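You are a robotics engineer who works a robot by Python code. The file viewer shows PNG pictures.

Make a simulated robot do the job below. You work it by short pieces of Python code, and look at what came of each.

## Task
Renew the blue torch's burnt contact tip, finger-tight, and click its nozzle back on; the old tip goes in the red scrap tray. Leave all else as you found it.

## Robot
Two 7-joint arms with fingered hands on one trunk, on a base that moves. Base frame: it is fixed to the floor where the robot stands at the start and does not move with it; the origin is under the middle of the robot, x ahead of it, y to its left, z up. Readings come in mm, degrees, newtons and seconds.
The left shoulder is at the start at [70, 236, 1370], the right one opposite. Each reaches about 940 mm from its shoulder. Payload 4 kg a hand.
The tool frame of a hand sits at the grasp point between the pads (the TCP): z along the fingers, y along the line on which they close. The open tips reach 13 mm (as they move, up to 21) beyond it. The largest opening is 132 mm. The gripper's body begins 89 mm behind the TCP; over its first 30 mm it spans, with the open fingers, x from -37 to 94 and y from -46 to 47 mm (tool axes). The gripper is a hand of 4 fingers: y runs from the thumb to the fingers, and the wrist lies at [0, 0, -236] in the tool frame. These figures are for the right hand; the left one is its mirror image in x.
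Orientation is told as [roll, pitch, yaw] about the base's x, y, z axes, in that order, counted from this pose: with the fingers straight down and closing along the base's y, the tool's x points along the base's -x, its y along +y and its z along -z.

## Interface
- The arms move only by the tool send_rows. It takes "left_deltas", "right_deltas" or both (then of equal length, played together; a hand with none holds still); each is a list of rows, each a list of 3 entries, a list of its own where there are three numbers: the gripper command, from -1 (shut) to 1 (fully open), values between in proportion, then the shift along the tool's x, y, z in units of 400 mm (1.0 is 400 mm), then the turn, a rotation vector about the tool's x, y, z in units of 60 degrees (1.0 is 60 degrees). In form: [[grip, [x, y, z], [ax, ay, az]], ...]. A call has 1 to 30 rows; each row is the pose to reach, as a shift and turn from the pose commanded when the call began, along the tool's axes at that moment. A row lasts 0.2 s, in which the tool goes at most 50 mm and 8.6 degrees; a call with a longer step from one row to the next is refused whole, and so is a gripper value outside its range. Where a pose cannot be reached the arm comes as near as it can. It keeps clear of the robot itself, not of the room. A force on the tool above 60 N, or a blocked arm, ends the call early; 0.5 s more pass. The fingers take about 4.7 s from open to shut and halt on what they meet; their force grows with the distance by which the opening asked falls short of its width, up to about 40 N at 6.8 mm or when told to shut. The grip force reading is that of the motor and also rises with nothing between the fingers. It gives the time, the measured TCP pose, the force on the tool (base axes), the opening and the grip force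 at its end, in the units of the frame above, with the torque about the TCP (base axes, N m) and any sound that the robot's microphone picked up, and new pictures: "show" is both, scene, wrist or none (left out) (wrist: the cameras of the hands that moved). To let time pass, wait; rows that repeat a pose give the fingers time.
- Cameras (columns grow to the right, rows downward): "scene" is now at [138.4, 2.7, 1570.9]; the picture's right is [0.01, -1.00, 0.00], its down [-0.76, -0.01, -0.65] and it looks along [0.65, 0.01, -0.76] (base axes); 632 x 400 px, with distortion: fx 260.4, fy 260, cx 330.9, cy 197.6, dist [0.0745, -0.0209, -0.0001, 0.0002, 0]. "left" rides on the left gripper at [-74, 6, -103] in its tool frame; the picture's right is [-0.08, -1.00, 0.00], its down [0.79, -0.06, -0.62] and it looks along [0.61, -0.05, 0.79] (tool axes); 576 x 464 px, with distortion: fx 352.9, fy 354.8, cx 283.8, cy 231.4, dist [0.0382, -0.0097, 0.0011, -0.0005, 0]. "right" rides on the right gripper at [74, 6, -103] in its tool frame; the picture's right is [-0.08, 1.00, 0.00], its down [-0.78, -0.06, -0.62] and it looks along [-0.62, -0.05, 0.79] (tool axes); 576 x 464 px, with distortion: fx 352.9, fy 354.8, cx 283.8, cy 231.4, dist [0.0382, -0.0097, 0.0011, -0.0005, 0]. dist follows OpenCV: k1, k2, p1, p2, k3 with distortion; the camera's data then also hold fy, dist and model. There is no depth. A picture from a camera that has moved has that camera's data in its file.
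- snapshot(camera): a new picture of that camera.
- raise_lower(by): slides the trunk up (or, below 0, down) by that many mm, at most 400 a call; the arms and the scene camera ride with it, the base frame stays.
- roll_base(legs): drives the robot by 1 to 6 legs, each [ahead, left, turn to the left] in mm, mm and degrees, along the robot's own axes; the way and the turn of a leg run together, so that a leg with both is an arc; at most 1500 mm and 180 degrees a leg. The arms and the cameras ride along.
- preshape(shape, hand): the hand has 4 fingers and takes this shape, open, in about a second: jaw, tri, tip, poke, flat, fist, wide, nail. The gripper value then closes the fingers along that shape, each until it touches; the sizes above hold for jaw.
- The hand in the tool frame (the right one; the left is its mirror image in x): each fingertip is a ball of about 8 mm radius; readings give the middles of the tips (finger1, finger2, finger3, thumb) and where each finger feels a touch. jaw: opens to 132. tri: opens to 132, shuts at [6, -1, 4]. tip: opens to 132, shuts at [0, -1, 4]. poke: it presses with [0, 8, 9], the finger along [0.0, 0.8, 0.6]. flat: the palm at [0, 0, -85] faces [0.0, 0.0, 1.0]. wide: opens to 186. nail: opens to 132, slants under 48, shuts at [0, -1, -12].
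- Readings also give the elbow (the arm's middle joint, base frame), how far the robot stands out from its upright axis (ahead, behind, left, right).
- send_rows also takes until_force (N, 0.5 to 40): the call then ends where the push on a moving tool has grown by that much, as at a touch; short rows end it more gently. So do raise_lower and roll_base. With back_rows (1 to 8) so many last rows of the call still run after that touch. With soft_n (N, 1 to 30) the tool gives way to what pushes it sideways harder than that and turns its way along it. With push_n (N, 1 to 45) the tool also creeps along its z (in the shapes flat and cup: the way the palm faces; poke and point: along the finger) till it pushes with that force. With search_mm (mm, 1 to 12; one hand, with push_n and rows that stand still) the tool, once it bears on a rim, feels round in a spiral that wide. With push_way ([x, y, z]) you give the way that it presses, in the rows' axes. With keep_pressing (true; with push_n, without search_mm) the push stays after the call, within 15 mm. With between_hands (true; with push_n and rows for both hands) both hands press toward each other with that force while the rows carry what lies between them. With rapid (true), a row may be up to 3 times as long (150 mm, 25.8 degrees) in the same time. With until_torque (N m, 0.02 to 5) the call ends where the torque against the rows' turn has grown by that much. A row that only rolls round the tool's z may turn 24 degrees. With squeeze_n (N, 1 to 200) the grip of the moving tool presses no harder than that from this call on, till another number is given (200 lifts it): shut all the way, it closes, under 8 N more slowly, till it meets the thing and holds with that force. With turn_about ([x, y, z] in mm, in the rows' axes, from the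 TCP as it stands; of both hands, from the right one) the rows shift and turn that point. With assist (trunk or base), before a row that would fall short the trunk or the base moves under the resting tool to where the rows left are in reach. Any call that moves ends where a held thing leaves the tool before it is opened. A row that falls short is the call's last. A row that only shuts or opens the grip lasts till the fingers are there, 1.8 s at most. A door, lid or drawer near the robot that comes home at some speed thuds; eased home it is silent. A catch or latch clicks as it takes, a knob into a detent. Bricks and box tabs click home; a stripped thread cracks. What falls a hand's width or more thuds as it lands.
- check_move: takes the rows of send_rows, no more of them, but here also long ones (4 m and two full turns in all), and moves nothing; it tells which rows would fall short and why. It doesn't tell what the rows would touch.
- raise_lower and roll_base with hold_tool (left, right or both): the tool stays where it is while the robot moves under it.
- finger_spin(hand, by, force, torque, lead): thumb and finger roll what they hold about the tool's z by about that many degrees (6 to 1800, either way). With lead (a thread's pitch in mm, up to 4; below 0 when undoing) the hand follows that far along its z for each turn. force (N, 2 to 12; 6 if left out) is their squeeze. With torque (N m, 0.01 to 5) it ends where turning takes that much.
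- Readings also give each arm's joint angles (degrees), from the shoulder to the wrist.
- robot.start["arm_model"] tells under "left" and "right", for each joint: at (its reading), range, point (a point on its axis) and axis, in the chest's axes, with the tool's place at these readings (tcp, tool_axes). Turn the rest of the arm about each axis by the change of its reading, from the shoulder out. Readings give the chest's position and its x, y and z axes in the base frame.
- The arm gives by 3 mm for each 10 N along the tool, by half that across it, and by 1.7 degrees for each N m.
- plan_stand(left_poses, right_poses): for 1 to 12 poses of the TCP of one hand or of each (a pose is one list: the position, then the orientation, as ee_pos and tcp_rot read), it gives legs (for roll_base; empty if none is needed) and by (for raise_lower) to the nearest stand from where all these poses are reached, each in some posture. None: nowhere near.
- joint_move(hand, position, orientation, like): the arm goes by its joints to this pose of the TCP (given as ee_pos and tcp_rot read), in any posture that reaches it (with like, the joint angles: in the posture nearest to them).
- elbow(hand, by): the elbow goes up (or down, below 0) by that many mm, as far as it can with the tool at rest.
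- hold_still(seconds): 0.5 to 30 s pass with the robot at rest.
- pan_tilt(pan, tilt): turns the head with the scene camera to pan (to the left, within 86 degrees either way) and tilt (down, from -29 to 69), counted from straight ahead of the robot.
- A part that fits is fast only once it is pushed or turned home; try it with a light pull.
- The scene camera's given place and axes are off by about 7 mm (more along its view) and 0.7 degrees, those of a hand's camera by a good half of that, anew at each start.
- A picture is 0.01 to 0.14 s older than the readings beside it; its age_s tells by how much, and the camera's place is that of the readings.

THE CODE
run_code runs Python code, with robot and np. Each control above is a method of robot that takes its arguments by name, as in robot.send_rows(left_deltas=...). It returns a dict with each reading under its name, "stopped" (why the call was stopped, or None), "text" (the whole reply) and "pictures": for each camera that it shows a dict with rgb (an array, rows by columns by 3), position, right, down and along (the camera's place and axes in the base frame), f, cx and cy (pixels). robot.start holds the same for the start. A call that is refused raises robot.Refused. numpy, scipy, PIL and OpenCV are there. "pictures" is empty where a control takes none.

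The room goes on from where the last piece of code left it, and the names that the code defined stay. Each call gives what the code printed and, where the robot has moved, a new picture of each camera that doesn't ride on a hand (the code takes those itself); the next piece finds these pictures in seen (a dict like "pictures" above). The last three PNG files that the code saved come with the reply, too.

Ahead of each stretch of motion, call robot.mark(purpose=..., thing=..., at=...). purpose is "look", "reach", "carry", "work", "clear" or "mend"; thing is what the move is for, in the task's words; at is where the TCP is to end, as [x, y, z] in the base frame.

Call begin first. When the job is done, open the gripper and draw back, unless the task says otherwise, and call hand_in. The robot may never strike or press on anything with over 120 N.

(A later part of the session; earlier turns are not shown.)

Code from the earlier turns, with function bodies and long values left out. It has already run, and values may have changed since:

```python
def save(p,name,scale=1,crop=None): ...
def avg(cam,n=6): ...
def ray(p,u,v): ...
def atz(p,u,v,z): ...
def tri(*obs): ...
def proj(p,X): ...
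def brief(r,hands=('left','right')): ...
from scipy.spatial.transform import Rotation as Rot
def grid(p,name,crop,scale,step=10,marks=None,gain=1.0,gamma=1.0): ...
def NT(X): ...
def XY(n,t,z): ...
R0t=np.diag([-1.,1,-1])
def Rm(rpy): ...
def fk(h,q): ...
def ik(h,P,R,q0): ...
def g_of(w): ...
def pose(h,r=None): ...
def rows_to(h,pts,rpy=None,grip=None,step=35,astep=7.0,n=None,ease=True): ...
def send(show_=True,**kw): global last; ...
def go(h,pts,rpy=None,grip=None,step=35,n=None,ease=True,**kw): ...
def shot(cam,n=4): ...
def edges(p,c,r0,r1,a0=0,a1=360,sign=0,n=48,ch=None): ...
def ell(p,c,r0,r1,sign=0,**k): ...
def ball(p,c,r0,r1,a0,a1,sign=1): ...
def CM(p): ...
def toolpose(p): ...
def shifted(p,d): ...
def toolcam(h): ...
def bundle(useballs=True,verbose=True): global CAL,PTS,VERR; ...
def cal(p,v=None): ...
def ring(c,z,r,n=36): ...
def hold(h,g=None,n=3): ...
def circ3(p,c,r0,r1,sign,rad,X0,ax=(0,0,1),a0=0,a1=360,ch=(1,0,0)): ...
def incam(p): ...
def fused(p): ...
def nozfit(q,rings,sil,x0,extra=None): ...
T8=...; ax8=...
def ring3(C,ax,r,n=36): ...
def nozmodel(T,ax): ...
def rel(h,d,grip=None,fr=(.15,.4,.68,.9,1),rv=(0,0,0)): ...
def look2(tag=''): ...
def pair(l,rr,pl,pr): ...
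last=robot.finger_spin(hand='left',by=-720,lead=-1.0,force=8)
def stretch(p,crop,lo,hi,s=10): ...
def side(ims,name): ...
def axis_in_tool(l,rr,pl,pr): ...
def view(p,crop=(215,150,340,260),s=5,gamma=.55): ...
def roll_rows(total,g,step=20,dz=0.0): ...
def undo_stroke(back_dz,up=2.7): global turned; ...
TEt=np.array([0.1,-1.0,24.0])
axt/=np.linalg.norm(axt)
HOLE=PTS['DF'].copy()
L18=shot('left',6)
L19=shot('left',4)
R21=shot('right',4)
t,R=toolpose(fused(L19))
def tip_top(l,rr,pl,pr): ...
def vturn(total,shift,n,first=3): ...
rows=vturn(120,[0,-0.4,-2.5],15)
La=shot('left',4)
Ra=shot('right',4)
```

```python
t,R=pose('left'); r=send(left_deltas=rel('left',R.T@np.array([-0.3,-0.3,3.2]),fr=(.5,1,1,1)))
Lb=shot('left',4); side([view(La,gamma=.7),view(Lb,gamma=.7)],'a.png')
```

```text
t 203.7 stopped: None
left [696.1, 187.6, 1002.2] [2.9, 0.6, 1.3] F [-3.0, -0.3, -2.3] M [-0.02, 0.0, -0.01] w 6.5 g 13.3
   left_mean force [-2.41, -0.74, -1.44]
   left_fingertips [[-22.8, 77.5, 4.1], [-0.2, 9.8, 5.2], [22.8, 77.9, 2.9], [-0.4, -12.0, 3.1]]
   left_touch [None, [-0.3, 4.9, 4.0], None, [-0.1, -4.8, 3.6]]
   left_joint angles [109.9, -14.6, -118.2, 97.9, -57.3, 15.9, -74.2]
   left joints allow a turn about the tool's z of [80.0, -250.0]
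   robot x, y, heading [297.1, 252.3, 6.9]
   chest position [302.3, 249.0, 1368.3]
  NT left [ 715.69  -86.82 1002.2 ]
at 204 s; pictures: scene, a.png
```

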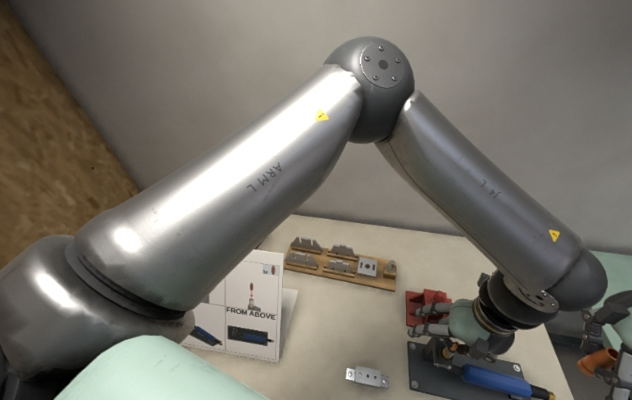

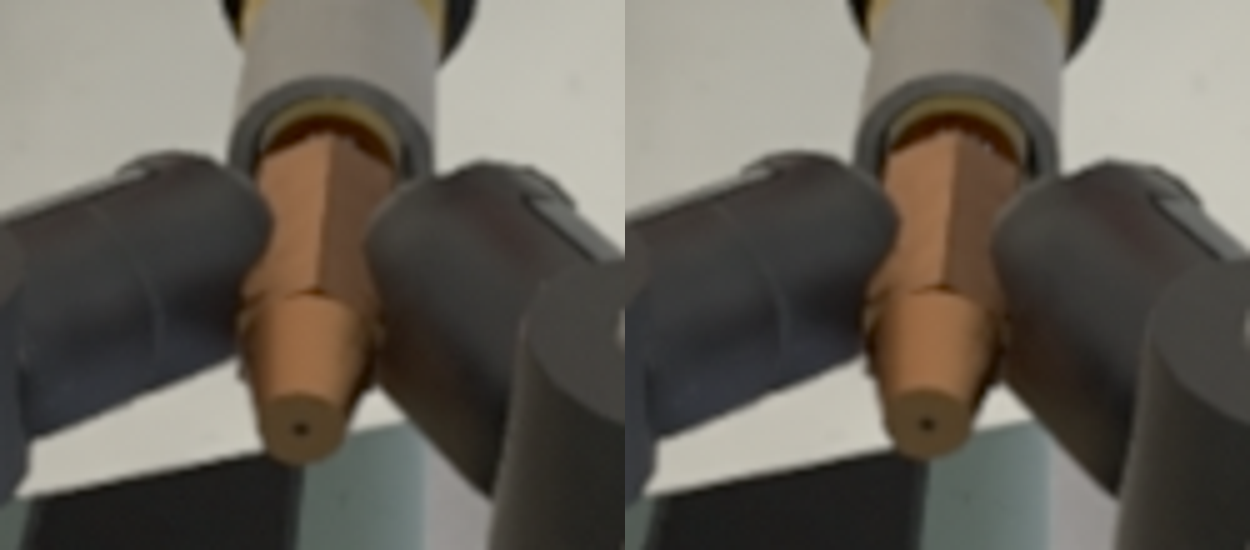

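```python
t,R=pose('left'); r=send(left_deltas=rel('left',R.T@np.array([-0.5,-0.1,2.0]),fr=(1,1,1)))
Lb=shot('left',4); side([view(La,gamma=.7),view(Lb,gamma=.7)],'a.png')
```

```text
t 204.4 stopped: None
left [695.6, 187.9, 1002.6] [2.9, 0.6, 1.3] F [-0.8, 0.9, -6.0] M [0.0, -0.03, 0.02] w 6.4 g 12.6
   left_mean force [-1.38, 0.51, -5.05]
   left_fingertips [[-22.8, 77.5, 4.1], [-0.2, 9.8, 5.2], [22.8, 77.9, 2.9], [-0.4, -12.0, 3.1]]
   left_touch [None, [0.0, 5.0, 5.3], None, [-0.3, -5.0, 3.0]]
   left_joint angles [110.0, -14.6, -118.1, 98.0, -57.4, 15.9, -74.0]
   left joints allow a turn about the tool's z of [80.0, -250.0]
   robot x, y, heading [297.1, 252.3, 6.9]
   chest position [304.6, 249.6, 1367.8]
  NT left [ 715.34  -86.36 1002.6 ]
at 204 s; pictures: scene, a.png
```

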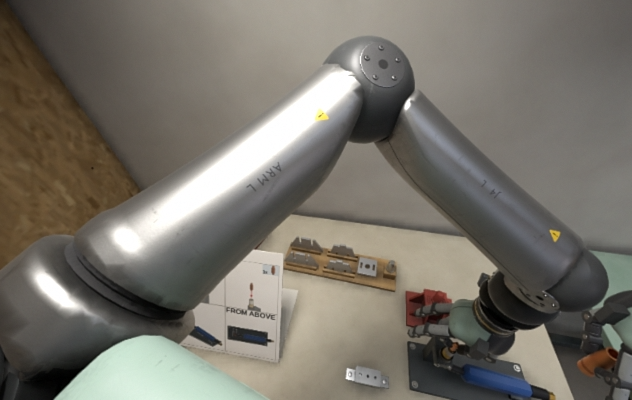

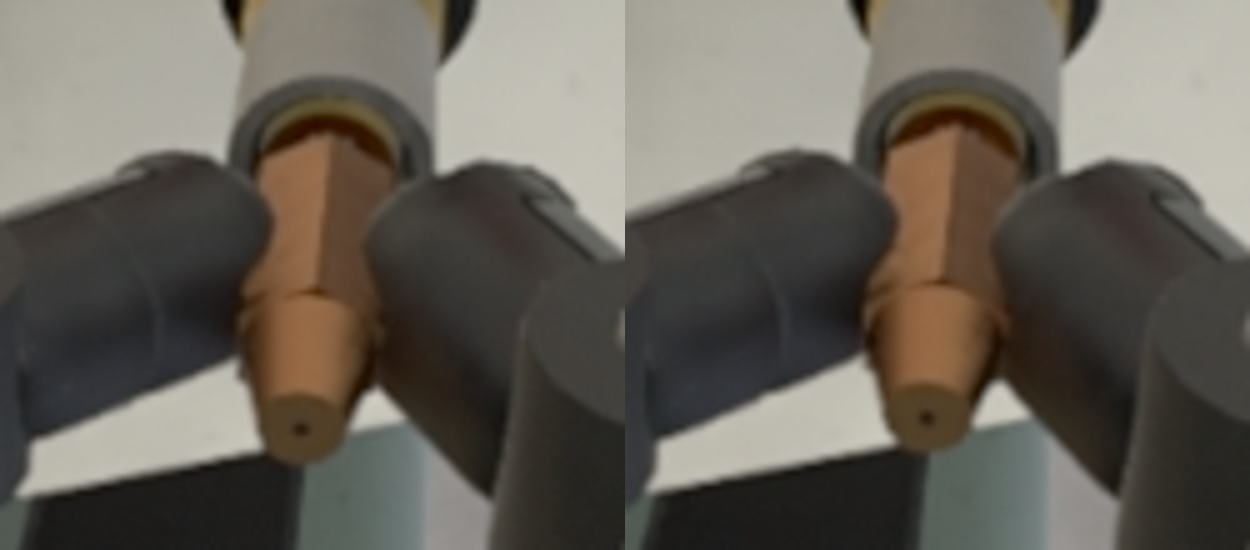

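```python
turned=240; LOG2=[]
def do_stroke(first=False,step=20,tq=0.1,sq=14):
    global turned
    g=g_of(17)
    if first:
        t,R=toolpose(fused(Lb)); rv=Rot.from_matrix(R.T@Rm([0,0,1.2])).as_rotvec(degrees=True)
        send(False,left_deltas=rel('left',(0,0,2.8),g,fr=(1,1,1))+rel('left',(0,0,2.8),g,fr=(1,),rv=(0,0,0)))
        assert last['left_gripper_width']>12
        Q=Rot.from_rotvec(rv,degrees=True)
        send(False,left_deltas=[[g,[0,0,0],(rv/60).tolist()]])
        send(False,left_deltas=roll_rows(-240,g,step=23))
    else:
        send(False,left_deltas=hold('left',g,1)+roll_rows(-240,g,step=23))
    a=shot('left',2); ra=shot('right',2); pa=NT(last['left_ee_pos'])
    send(False,left_deltas=hold('left',-1,1),squeeze_n=sq)
    if last['left_grasp_force']<10: send(False,left_deltas=hold('left',-1,2))
    rows=roll_rows(240,-1,step=step,dz=0.55); rows+=[rows[-1]]*2
    r=send(False,left_deltas=rows,until_torque=tq); turned+=(241-r['left_tcp_rot'][2])%360
    b=shot('left',2); LOG2.append((turned,a,ra,b,r))
    print(round(turned),r['time'],r['stopped'],pa,NT(r['left_ee_pos']),r['left_tcp_rot'],'F',r.get('left_mean force',r['left_contact_force']),'M',r['left_moment'],'w',r['left_gripper_width'],r['left_grasp_force'],r.get('heard'))
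    return a,b
ims=[]
for i in range(2):
    a,b=do_stroke(i==0); ims+=[view(a,s=3,gamma=.7),view(b,s=3,gamma=.7)]
    if last['stopped'] or np.linalg.norm(last['left_contact_force'])>8: break
side(ims,'a.png')
```

```text
480 214.1 None [ 715.14  -85.52 1002.8 ] [ 713.78  -85.94 1001.7 ] [-0.1, -0.2, 0.9] F [0.48, 0.92, -0.02] M [0.0, -0.01, 0.03] w 7.0 13.6 None
720 222.6 None [ 713.63  -86.32 1001.2 ] [715.97 -85.86 999.9 ] [0.0, -0.3, 0.7] F [2.74, 1.75, -0.25] M [0.04, -0.04, 0.05] w 6.7 14.1 None
at 223 s; pictures: scene, a.png
```

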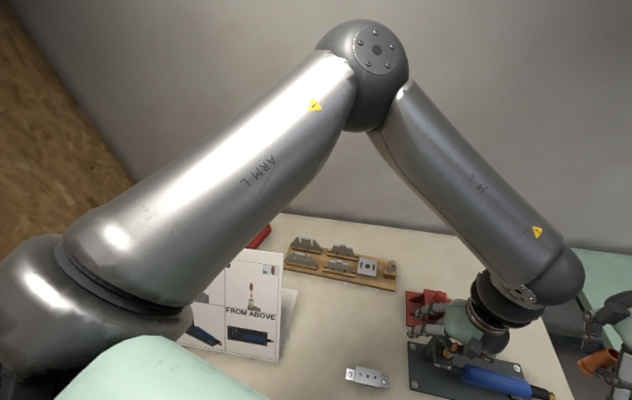

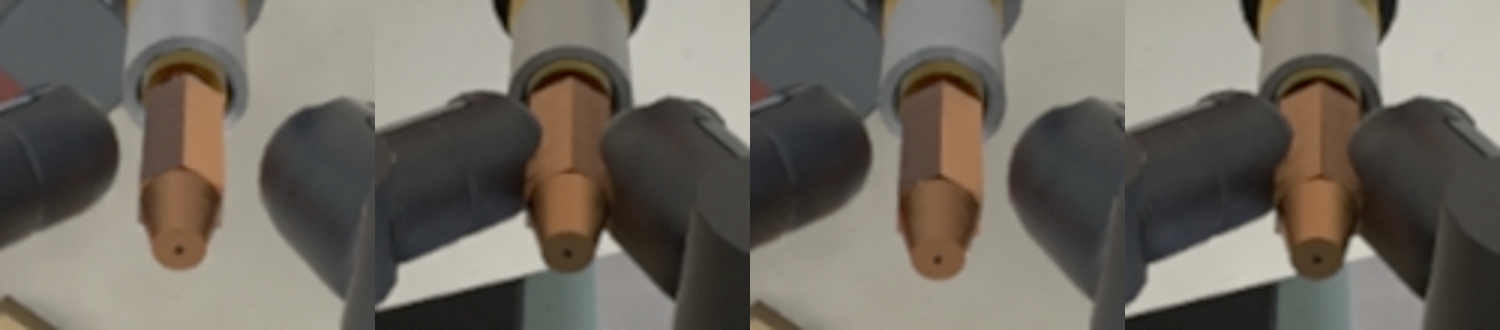

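```python
def do_stroke(step=20,tq=0.1,sq=14,up=0.3):
    global turned
    g=g_of(17); t,R=pose('left'); F=np.array(last.get('left_mean force',last['left_contact_force'])); sh=R.T@np.array([F[0]*.22,F[1]*.22,up])
    back=[[g,(sh/400).tolist(),[0,0,-a/60]] for a in (8,26,49,72,95,118,141,164,187,210,230,240)]
    send(False,left_deltas=hold('left',g,1)+back)
    a=shot('left',2); ra=shot('right',2); pa=NT(last['left_ee_pos'])
    send(False,left_deltas=hold('left',-1,1),squeeze_n=sq)
    if last['left_grasp_force']<10: send(False,left_deltas=hold('left',-1,2))
    rows=roll_rows(240,-1,step=step,dz=0.55); rows+=[rows[-1]]*2
    r=send(False,left_deltas=rows,until_torque=tq); turned+=(241-r['left_tcp_rot'][2])%360
    b=shot('left',2); LOG2.append((turned,a,ra,b,r))
    print(round(turned),r['time'],r['stopped'],pa,NT(r['left_ee_pos']),r['left_tcp_rot'],'F',r.get('left_mean force',r['left_contact_force']),'M',r['left_moment'],'w',r['left_gripper_width'],r['left_grasp_force'],r.get('heard'))
    return a,b
ims=[]
for i in range(3):
    a,b=do_stroke(step=20 if i<2 else 10); ims+=[view(a,(235,150,320,260),s=3,gamma=.7),view(b,(235,150,320,260),s=3,gamma=.7)]
    if last['stopped'] or np.linalg.norm(last['left_contact_force'])>8: break
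side(ims,'a.png')
```

```text
961 231.2 None [ 714.58  -86.37 1001.9 ] [ 714.69  -86.1  1000.1 ] [0.0, 0.0, 0.9] F [-2.78, 0.78, -0.23] M [0.04, 0.02, 0.02] w 7.8 13.8 None
1201 240.0 None [ 714.78  -85.6  1002.1 ] [ 714.88  -85.09 1000.9 ] [0.1, -0.1, 0.9] F [-0.13, -2.18, 0.11] M [-0.04, -0.02, 0.03] w 4.4 14.0 None
1441 251.0 None [ 714.21  -86.22 1000.5 ] [716.65 -87.11 999.5 ] [0.2, -0.4, 1.0] F [3.11, 1.5, 0.39] M [-0.02, 0.01, 0.07] w 5.2 13.7 None
at 251 s; pictures: scene, a.png
```

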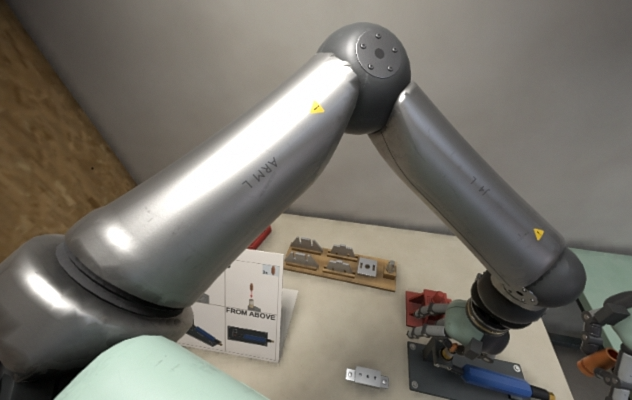

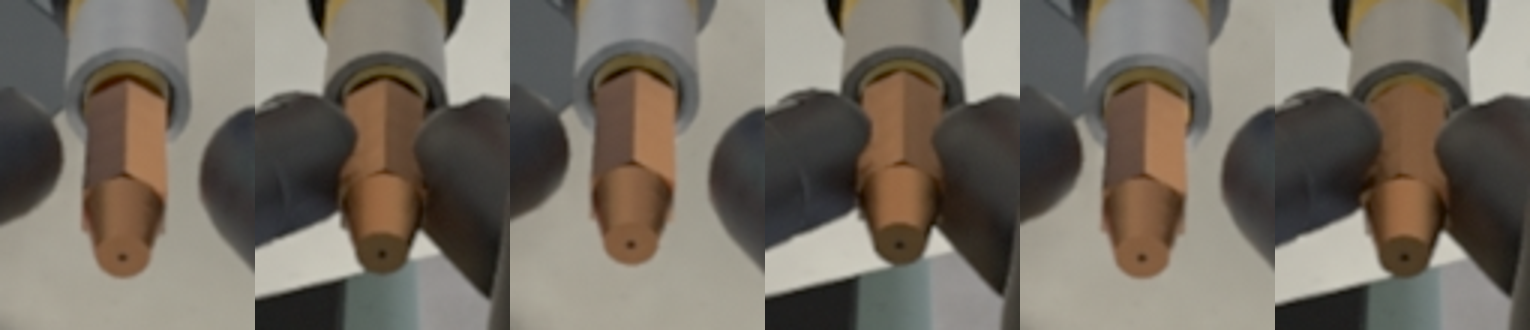

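```python
La=shot('left',4)
r=send(left_deltas=hold('left',-1,2),squeeze_n=22)
r=send(left_deltas=[[-1,[0,0,0],[0,0,a/60]] for a in np.arange(2,37,2)],until_torque=0.11)
Lb=shot('left',4); side([view(La,gamma=.7),view(Lb,gamma=.7)],'a.png')
```

```text
t 251.7 stopped: None
left [697.0, 187.4, 999.4] [0.3, -0.4, 1.0] F [3.0, 1.1, 0.6] M [0.06, 0.0, 0.09] w 5.5 g 22.2
   left_mean force [3.04, 1.14, 0.05]
   left_fingertips [[-22.9, 77.8, 1.9], [-0.5, 10.2, 5.0], [22.6, 78.5, 4.2], [0.9, -11.3, 3.2]]
   left_touch [None, [-0.2, 4.8, 5.1], None, [0.7, -5.3, 3.4]]
   left_joint angles [111.9, -13.8, -120.7, 101.0, -51.4, 14.0, -72.2]
   left joints allow a turn about the tool's z of [80.0, -250.0]
   robot x, y, heading [297.1, 252.3, 6.9]
   chest position [303.4, 250.3, 1368.2]
  NT left [716.45 -87.35 999.4 ]
t 256.4 stopped: None
left [698.3, 185.3, 999.7] [0.2, -0.5, -34.6] F [7.7, -4.8, -0.1] M [0.05, -0.1, 0.09] w 5.2 g 21.6
   left_fingertips [[-22.9, 77.8, 1.9], [-0.3, 9.4, 5.1], [22.6, 78.5, 4.2], [0.9, -11.3, 3.2]]
   left_touch [None, [2.2, 4.6, 4.5], None, [2.8, -5.1, 3.6]]
   left_joint angles [111.0, -13.3, -119.9, 100.8, -52.5, 13.3, -108.5]
   left joints allow a turn about the tool's z of [70.0, -290.0]
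   robot x, y, heading [297.1, 252.2, 6.9]
   chest position [304.7, 249.1, 1367.6]
  NT left [716.87 -89.78 999.7 ]
at 256 s; pictures: scene, a.png
```

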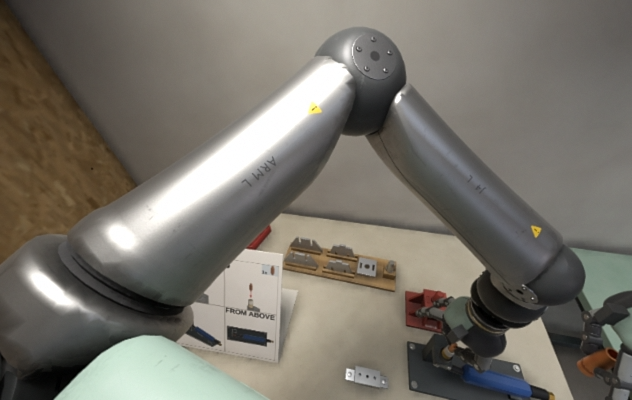

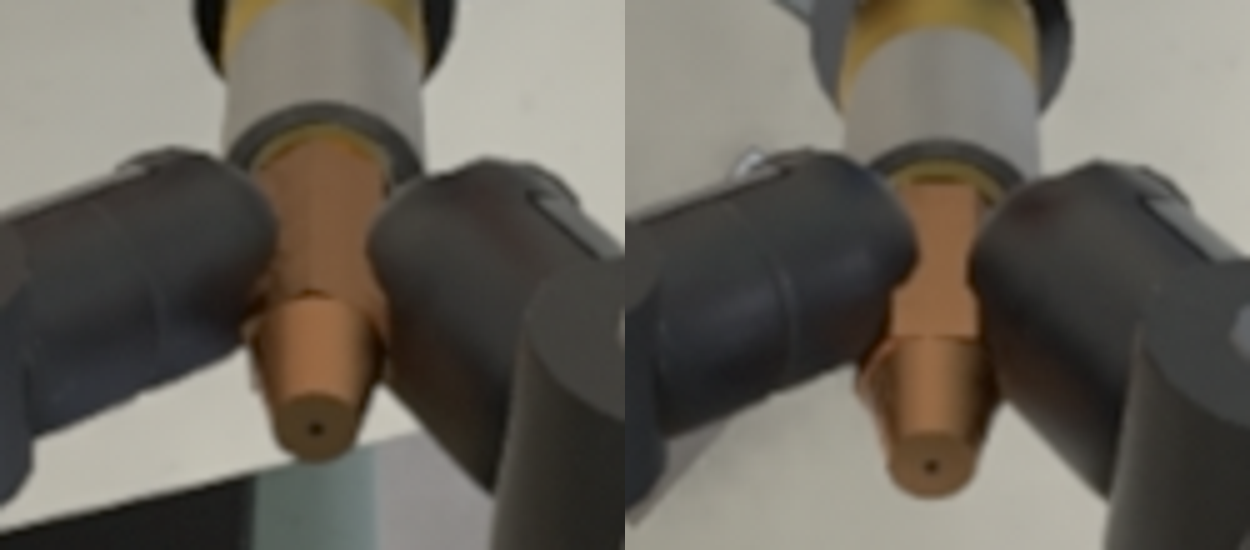

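```python
g=g_of(17)
r=send(False,left_deltas=hold('left',g,1)+roll_rows(-34.5,g,step=14))
La=shot('left',4); print(NT(last['left_ee_pos']),last['left_tcp_rot'],NT(toolpose(fused(La))[0]))
grid(La,'a.png',(225,150,335,250),8,gamma=.7,marks=proj(incam(La),[[0,0.1,-10.5],[0,0.1,17.5]]))
```

```text
[ 713.6   -83.72 1000.9 ] [0.1, -0.3, -0.5] [ 714.51  -83.77 1001.33]
at 260 s; pictures: scene, a.png
```

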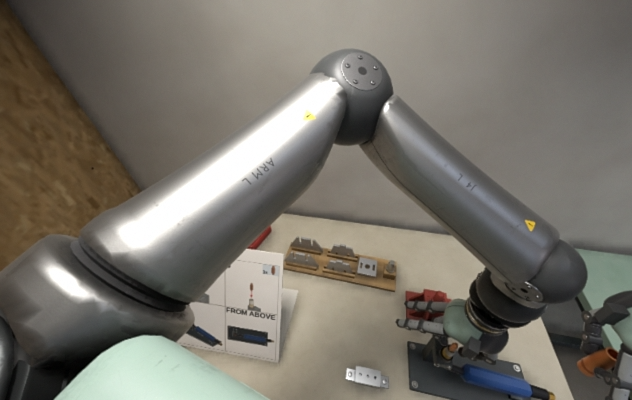

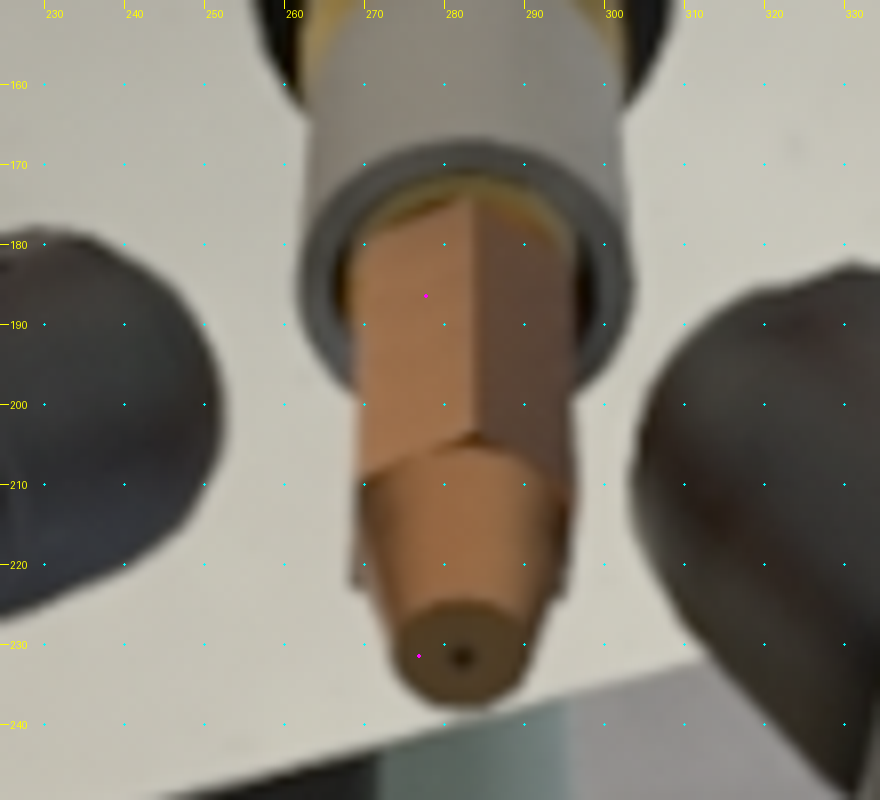

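```python
d=(0.4,-1.6,0.3)
r=send(left_deltas=rel('left',d,fr=(1,))+rel('left',d,-1,fr=(1,1,1)),squeeze_n=32)
Lb=shot('left',4)
rows=[[-1,[0,0,0],[0,0,a/60]] for a in (1.5,3,4.5,6,7.5,9,10.5,12,12,12)]
r=send(left_deltas=rows,until_torque=0.16)
Lc=shot('left',4); side([view(Lb,gamma=.7),view(Lc,gamma=.7)],'a.png')
```

```text
t 262.5 stopped: None
left [695.0, 186.9, 999.7] [0.2, -0.2, -0.7] F [0.6, -0.1, -0.3] M [0.06, -0.02, 0.02] w 8.1 g 32.1
   left_mean force [0.15, 0.49, -0.15]
   left_fingertips [[-23.0, 86.9, 0.5], [0.4, 9.2, 4.2], [22.8, 79.8, 3.6], [0.3, -11.3, 2.2]]
   left_touch [None, [-0.6, 5.0, 4.2], None, [0.2, -5.2, 2.2]]
   left_joint angles [106.5, -11.1, -115.6, 100.1, -59.3, 10.6, -77.2]
   left joints allow a turn about the tool's z of [100.0, -250.0]
   robot x, y, heading [297.1, 252.3, 6.9]
   chest position [303.0, 249.8, 1366.6]
  NT left [714.41 -87.06 999.7 ]
t 265.2 stopped: stopped in row 7 (left hand): the torque grew by the amount asked; the commanded pose is now the measured one
left [695.1, 186.5, 999.3] [0.4, -0.1, -9.1] F [1.0, 2.8, -0.2] M [0.06, -0.02, 0.16] w 8.0 g 31.9
   left_fingertips [[-23.0, 86.9, 0.5], [-0.3, 10.3, 4.4], [22.8, 79.8, 3.6], [0.3, -11.3, 2.2]]
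   left_touch [None, [-0.7, 5.3, 3.6], None, [1.3, -4.5, 2.8]]
   left_joint angles [107.4, -11.8, -116.6, 99.8, -58.0, 11.6, -85.2]
   left joints allow a turn about the tool's z of [90.0, -260.0]
   robot x, y, heading [297.1, 252.3, 6.9]
   chest position [303.7, 249.8, 1368.5]
   stopped in row 7 (left hand) the torque grew by the amount asked; the commanded pose is now the measured one
  NT left [714.35 -87.47 999.3 ]
at 265 s; pictures: scene, a.png
```

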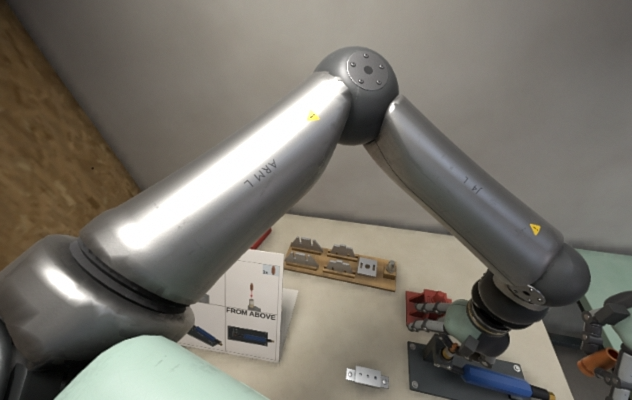

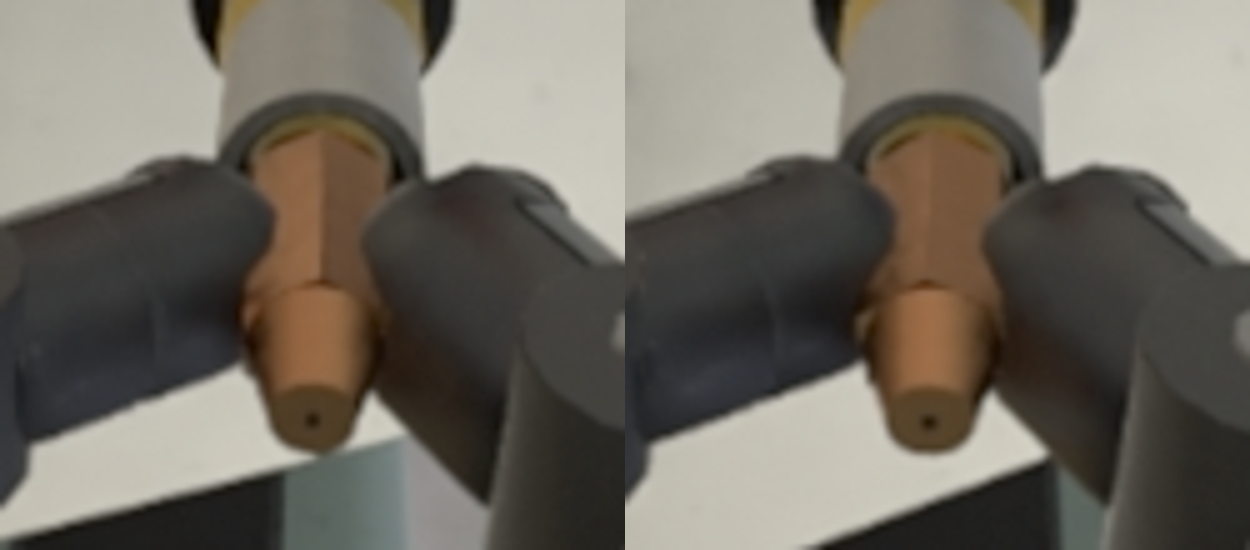

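```python
robot.mark(purpose='clear',thing='new contact tip',at=XY(860,80,1060).tolist())
r=send(False,left_deltas=hold('left',g_of(26),1))
t,R=pose('left'); rv=Rot.from_matrix(R.T@Rm([0,0,71])).as_rotvec(degrees=True)
rows=rows_to('left',[XY(715,-86,1075),XY(860,80,1060)],[0,0,71],1.0,step=28)
print(np.array([NT(t+R@np.array(x[1])*400) for x in rows]).round())
assert robot.check_move(left_deltas=rows)['text'].startswith('every row') and last['left_gripper_width']>20
r=send(left_deltas=rows)
L20=shot('left',4); R22=shot('right',6); save(L20,'a.png',1.5)
grid(R22,'b.png',(220,100,400,390),4,step=10,marks=proj(incam(R22),nozmodel(T8,ax8)),gamma=.7); brief(r,['right'])
```

```text
[[ 715.  -86. 1006.]
 [ 715.  -86. 1023.]
 [ 716.  -85. 1045.]
 [ 727.  -73. 1060.]
 [ 741.  -57. 1066.]
 [ 755.  -40. 1068.]
 [ 770.  -23. 1069.]
 [ 785.   -6. 1068.]
 [ 800.   11. 1066.]
 [ 814.   28. 1065.]
 [ 829.   45. 1063.]
 [ 844.   61. 1062.]
 [ 855.   74. 1061.]
 [ 860.   80. 1060.]]
t 270.9 stopped: None
left [767.3, 397.3, 1060.6] [0.1, 0.1, 71.0] F [-0.4, -1.3, 0.1] M [0.01, -0.03, 0.01] w 131.9 g 0.1
   left_fingertips [[-23.5, 102.4, -11.4], [-0.5, 73.8, 5.0], [23.3, 100.7, -9.5], [0.2, -75.4, 4.0]]
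   left_joint angles [109.0, 22.8, -113.1, 108.6, -69.8, 11.6, -31.7]
   left joints allow a turn about the tool's z of [150.0, -200.0]
   robot x, y, heading [297.1, 252.3, 6.9]
   chest position [302.4, 250.5, 1366.6]
  NT left [ 860.26   80.93 1060.6 ]
t 270.9 stopped: None
right [772.4, 4.9, 1067.3] [6.9, -1.8, 111.9] F [0.0, 0.2, -1.0] M [0.0, -0.02, 0.0] w 13.4 g 16.1
   right_fingertips [[22.9, 1.1, 2.4], [0.1, 22.1, 5.2], [-22.9, 85.7, -0.6], [-0.1, -12.8, 2.4]]
   right_touch [[18.1, 6.9, -0.7], [2.2, 17.4, 5.1], None, [0.5, -6.1, 1.6]]
   right_joint angles [120.6, 51.5, -128.6, 116.0, -73.3, 16.7, -45.7]
   robot x, y, heading [297.1, 252.3, 6.9]
   chest position [302.4, 250.5, 1366.6]
at 271 s; pictures: scene, a.png, b.png
```

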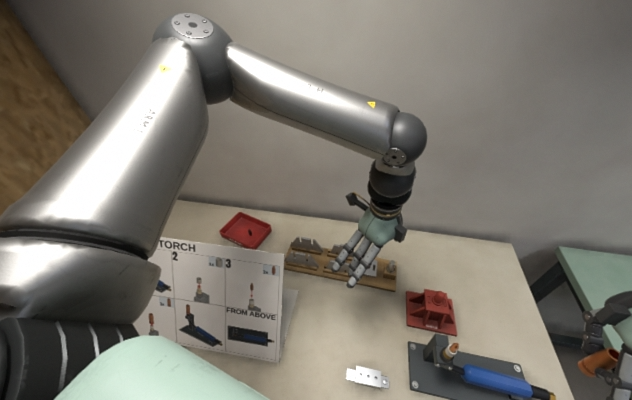

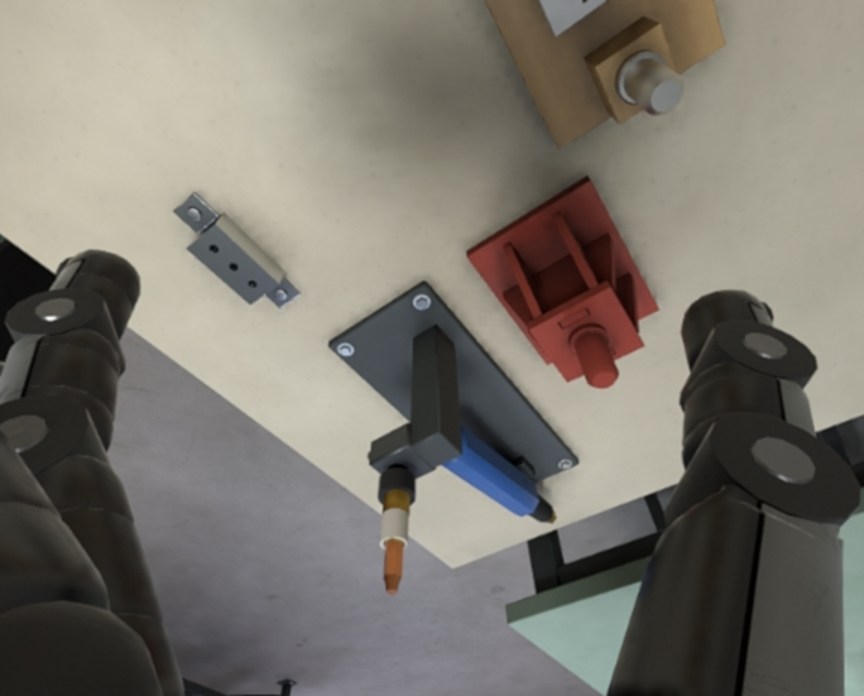

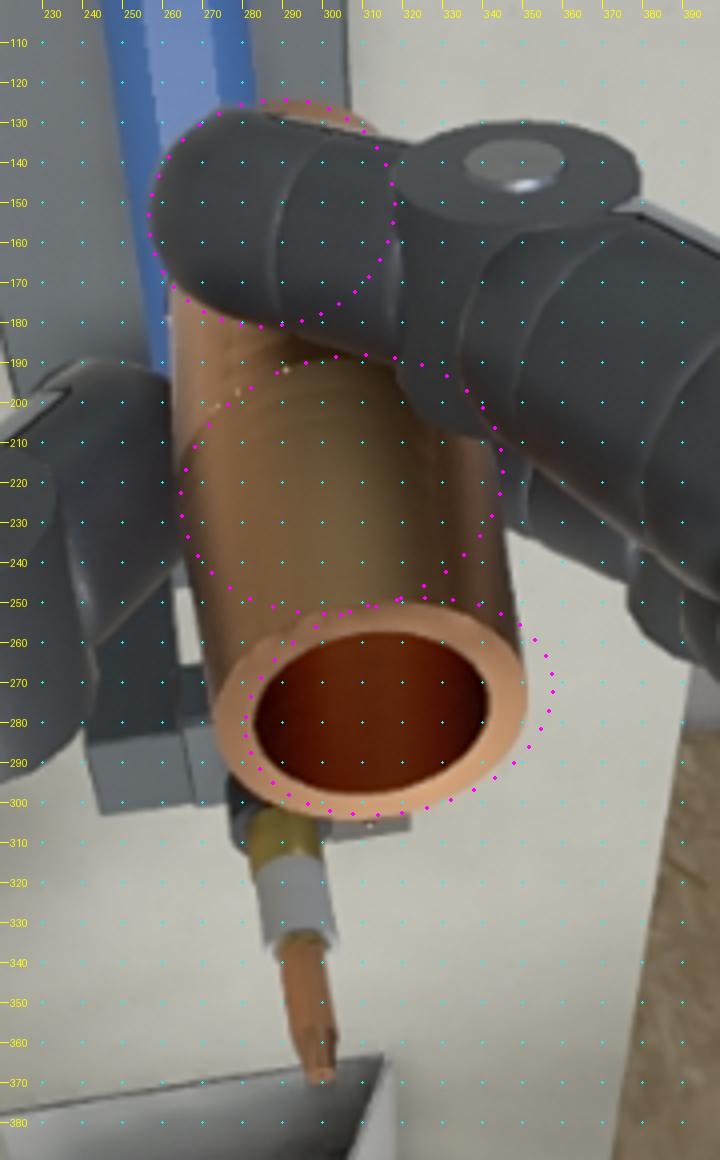

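```python
q=incam(R22)
T9,ax9,res=nozfit(q,[(0,10,[(273,281),(351.3,274),(316,249.7),(308,304.5)]),(0,7.7,[(283,280),(341.7,275),(315,257.3),(310,298)]),(23,12.3,[(300,189.7),(268,206)]),(68,12.5,[(292,124.3)])],[(12.4,262.3,180),(12.4,262.7,208),(12.4,343,212)],[5,8,-33,0,-.1]); print(T9,ax9,res)
B9=T9+68*ax9
t,R=toolpose(fused(R22)); dn=R.T@np.array([0,0,-1.])
Rd=R@Rot.from_rotvec(np.cross(ax9,dn)).as_matrix(); rpy=Rot.from_matrix(Rd@R0t).as_euler('xyz',degrees=True)
tgt=XY(715.3,-86.2,1020)-Rd@B9; print(B9,rpy,NT(tgt))
robot.mark(purpose='carry',thing="blue torch's nozzle",at=(tgt-[0,0,70]).tolist())
rows=rows_to('right',[tgt+[0,0,24],tgt],rpy,step=28)
assert robot.check_move(right_deltas=rows)['text'].startswith('every row')
r=send(right_deltas=rows)
L21=shot('left',6); R23=shot('right',6)
t,R=toolpose(fused(R23)); print(NT(t+R@B9),R@ax9)
W=lambda P:(R@P.T).T+t
grid(L21,'a.png',(210,310,310,464),7,gamma=.7,marks=proj(cal(fused(L21)),np.vstack([W(nozmodel(T9,ax9)),ring(HOLE,982.2,8)])))
grid(R23,'b.png',(220,50,400,320),4,marks=proj(incam(R23),nozmodel(T9,ax9)),gamma=.7)
```

```text
[  4.84   7.7  -32.9 ] [ 0.02 -0.06  1.  ] [ 0.04  0.06  0.03  0.17 -0.22 -0.09 -0.15 -0.23 -0.1   0.35 -0.05 -0.06
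 -0.04  0.05]
[ 6.52  3.54 34.95] [  3.51  -1.41 112.07] [ 720.97  -80.53 1054.82]
t 273.3 stopped: None
right [699.2, 198.0, 1055.0] [3.6, -1.5, 111.9] F [0.1, 0.8, -0.4] M [0.02, 0.0, -0.01] w 13.4 g 15.8
   right_fingertips [[22.9, 1.1, 2.4], [0.1, 22.1, 5.2], [-22.9, 85.7, -0.6], [-0.1, -12.8, 2.4]]
   right_touch [[18.3, 6.0, -1.0], [2.2, 16.9, 4.9], None, [0.8, -6.0, 1.7]]
   right_joint angles [111.5, 27.1, -114.8, 125.7, -66.4, 10.7, -8.9]
   right joints allow a turn about the tool's z of [180.0, -170.0]
   robot x, y, heading [297.1, 252.3, 6.9]
   chest position [304.1, 251.2, 1367.0]
  NT right [ 722.46  -78.34 1055.  ]
[ 717.06  -84.78 1020.5 ] [-0.  0. -1.]
at 273 s; pictures: scene, a.png, b.png
```

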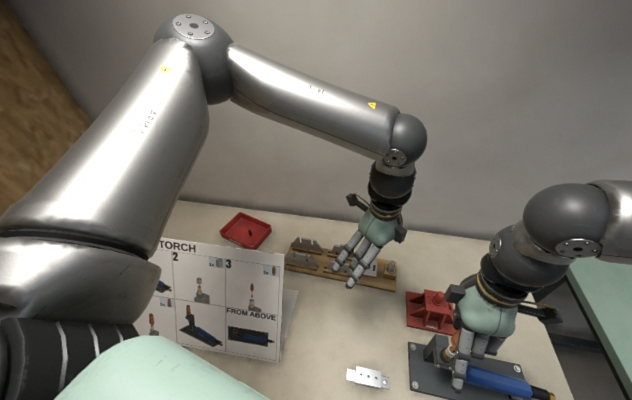

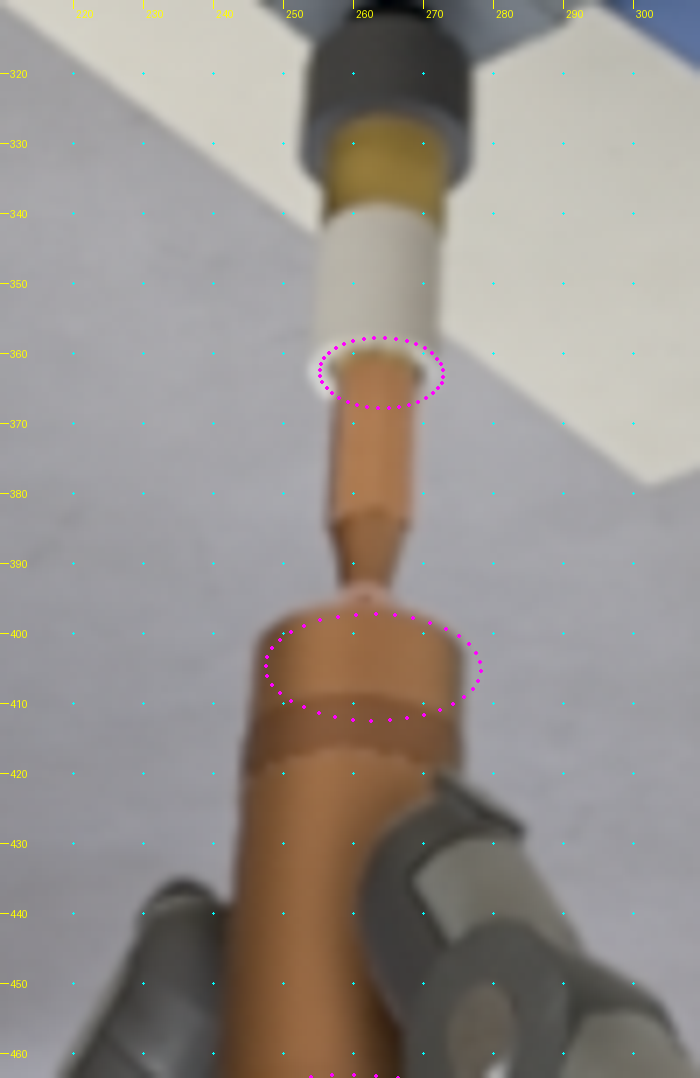

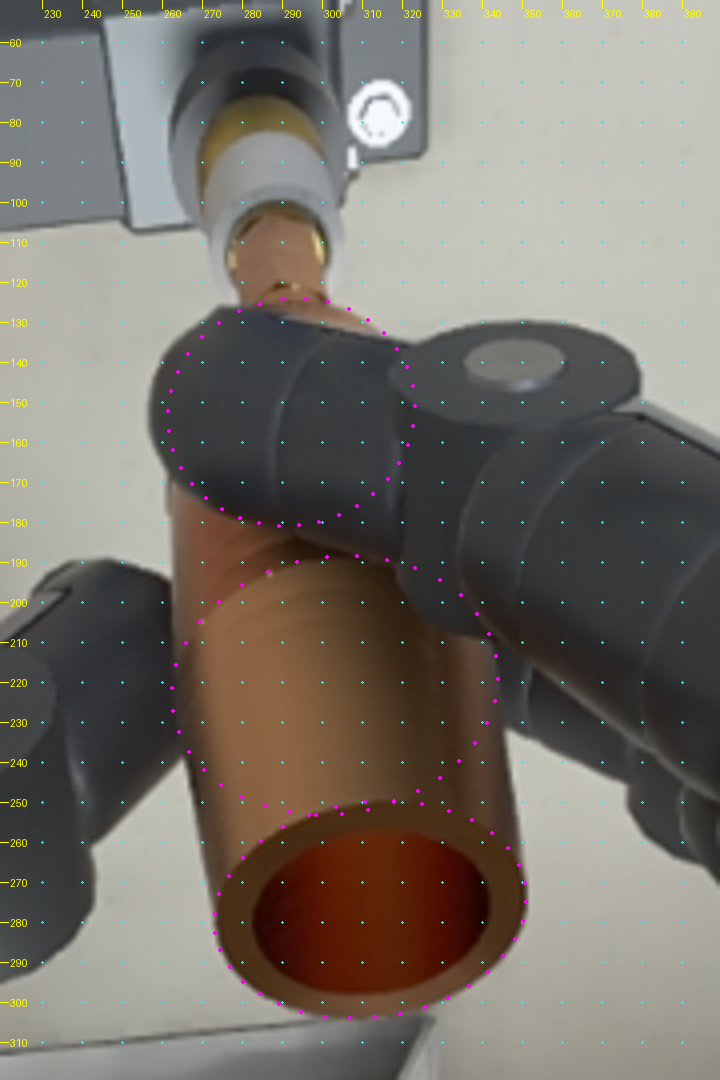

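```python
qr=cal(fused(R23)); ql=cal(fused(L21))
Hh=tri((qr,288.6,112.6),(ql,263.2,362.3))[0]; Bb=tri((qr,*proj(incam(R23),B9)[0]),(ql,261.0,403.8))[0]
need=Hh-Bb; print(NT(Hh),NT(Bb),NT(need))
lat=np.array([need[0],need[1],0]); assert np.linalg.norm(lat)<4
rows=[[-1,(R.T@(lat-[0,0,dz])/400).tolist(),[0,0,0]] for dz in (3,10,18,25,30,33)]
r=send(right_deltas=rows,until_force=4)
L22=shot('left',6); R24=shot('right',6)
t,R=toolpose(fused(R24)); print(NT(t+R@B9),R@ax9)
grid(L22,'a.png',(220,310,300,440),8,gamma=.7)
grid(R24,'b.png',(240,70,350,200),7,marks=proj(incam(R24),nozmodel(T9,ax9)),gamma=.7)
```

```text
[715.17 -85.97 981.3 ] [ 716.57  -83.84 1019.5 ] [ -1.4   -2.13 -38.2 ]
t 275.3 stopped: None
right [698.3, 194.8, 1021.2] [3.6, -1.5, 111.9] F [-0.1, 0.7, -0.9] M [-0.01, -0.01, 0.02] w 13.4 g 16.1
   right_fingertips [[22.9, 1.1, 2.4], [0.1, 22.1, 5.2], [-22.9, 85.7, -0.6], [-0.1, -12.8, 2.4]]
   right_touch [[17.8, 6.7, -0.6], [1.9, 17.3, 5.3], None, [0.6, -6.2, 2.4]]
   right_joint angles [108.3, 26.1, -118.0, 124.5, -63.9, 6.4, -10.0]
   right joints allow a turn about the tool's z of [180.0, -170.0]
   robot x, y, heading [297.1, 252.3, 6.9]
   chest position [303.2, 251.9, 1367.5]
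  NT right [ 720.43  -80.97 1021.2 ]
[714.15 -86.3  986.43] [-0.  0. -1.]
at 275 s; pictures: scene, a.png, b.png
```

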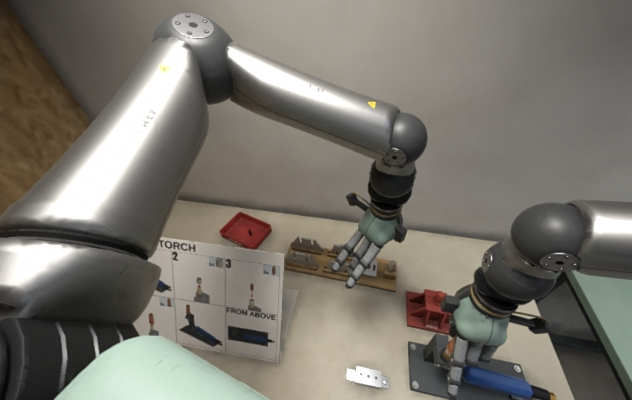

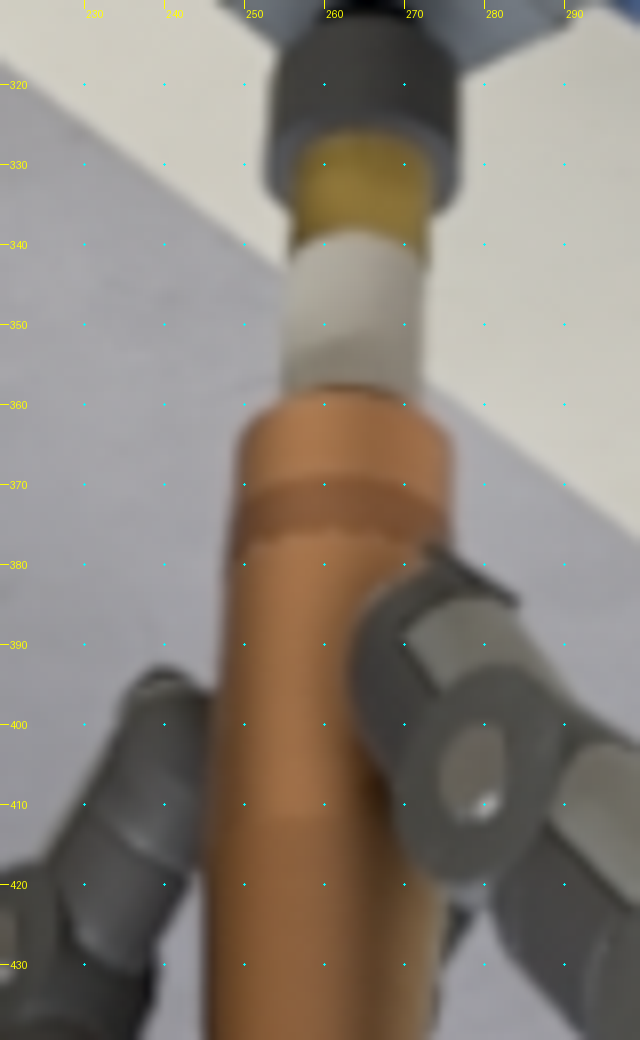

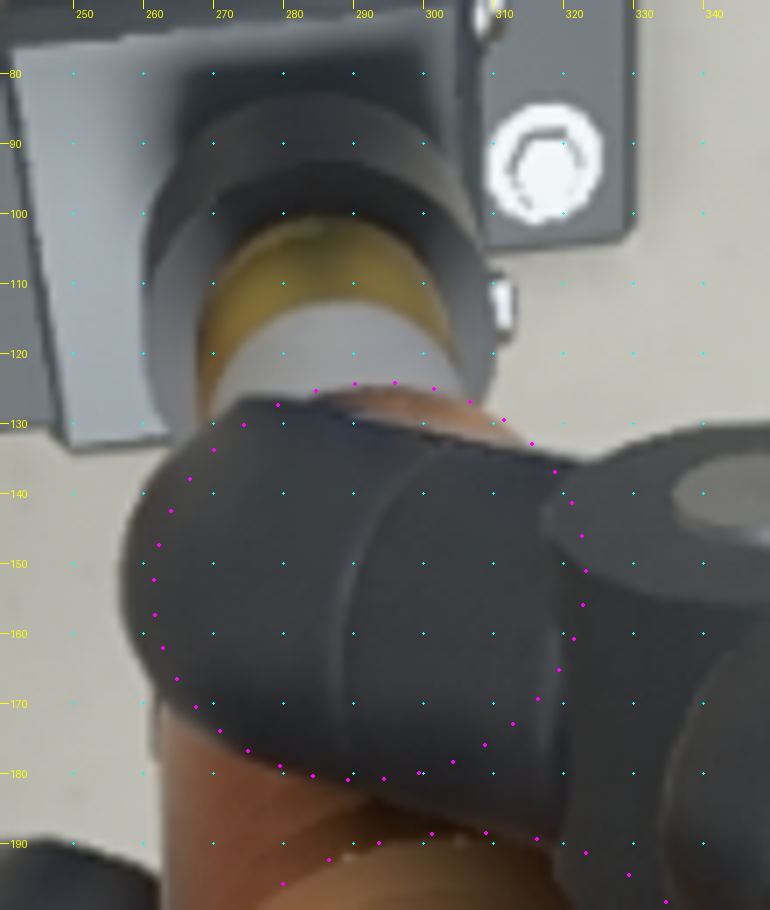

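```python
lat=XY(0.6,0,0)
rows=[[-1,(R.T@(lat-[0,0,dz])/400).tolist(),[0,0,0]] for dz in (2,4,7,11,15,19,22,25,28,31,33,35,37)]
r=send(right_deltas=rows,until_force=5)
L23=shot('left',4); R25=shot('right',4)
t,R=toolpose(fused(R25)); print(NT(t+R@B9),R@ax9)
grid(L23,'a.png',(220,300,300,430),8,gamma=.7)
grid(R25,'b.png',(220,70,400,320),4,marks=proj(incam(R25),nozmodel(T9,ax9)),gamma=.7)
```

```text
t 278.1 stopped: stopped in row 12 (right hand): the force on the tool changed by as much as was asked; the commanded pose now lies on the row's line, as far along as the tool got
right [699.3, 194.8, 992.3] [3.6, -1.5, 111.9] F [-0.2, 0.4, -4.1] M [0.04, -0.02, 0.01] w 13.5 g 16.1
   right_fingertips [[23.4, 0.6, 3.3], [0.1, 22.1, 5.2], [-22.9, 85.7, -0.6], [-0.1, -12.8, 2.4]]
   right_touch [[18.2, 6.5, -0.7], [1.5, 17.2, 4.7], None, [1.8, -6.4, 1.9]]
   right_joint angles [104.7, 25.4, -119.7, 122.5, -62.6, 2.7, -11.5]
   right joints allow a turn about the tool's z of [180.0, -160.0]
   robot x, y, heading [297.1, 252.3, 6.9]
   chest position [303.3, 252.0, 1367.4]
   stopped in row 12 (right hand) the force on the tool changed by as much as was asked; the commanded pose now lies on the row's line, as far along as the tool got
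  NT right [721.35 -81.35 992.3 ]
[715.9  -87.51 957.65] [-0.  0. -1.]
at 278 s; pictures: scene, a.png, b.png
```

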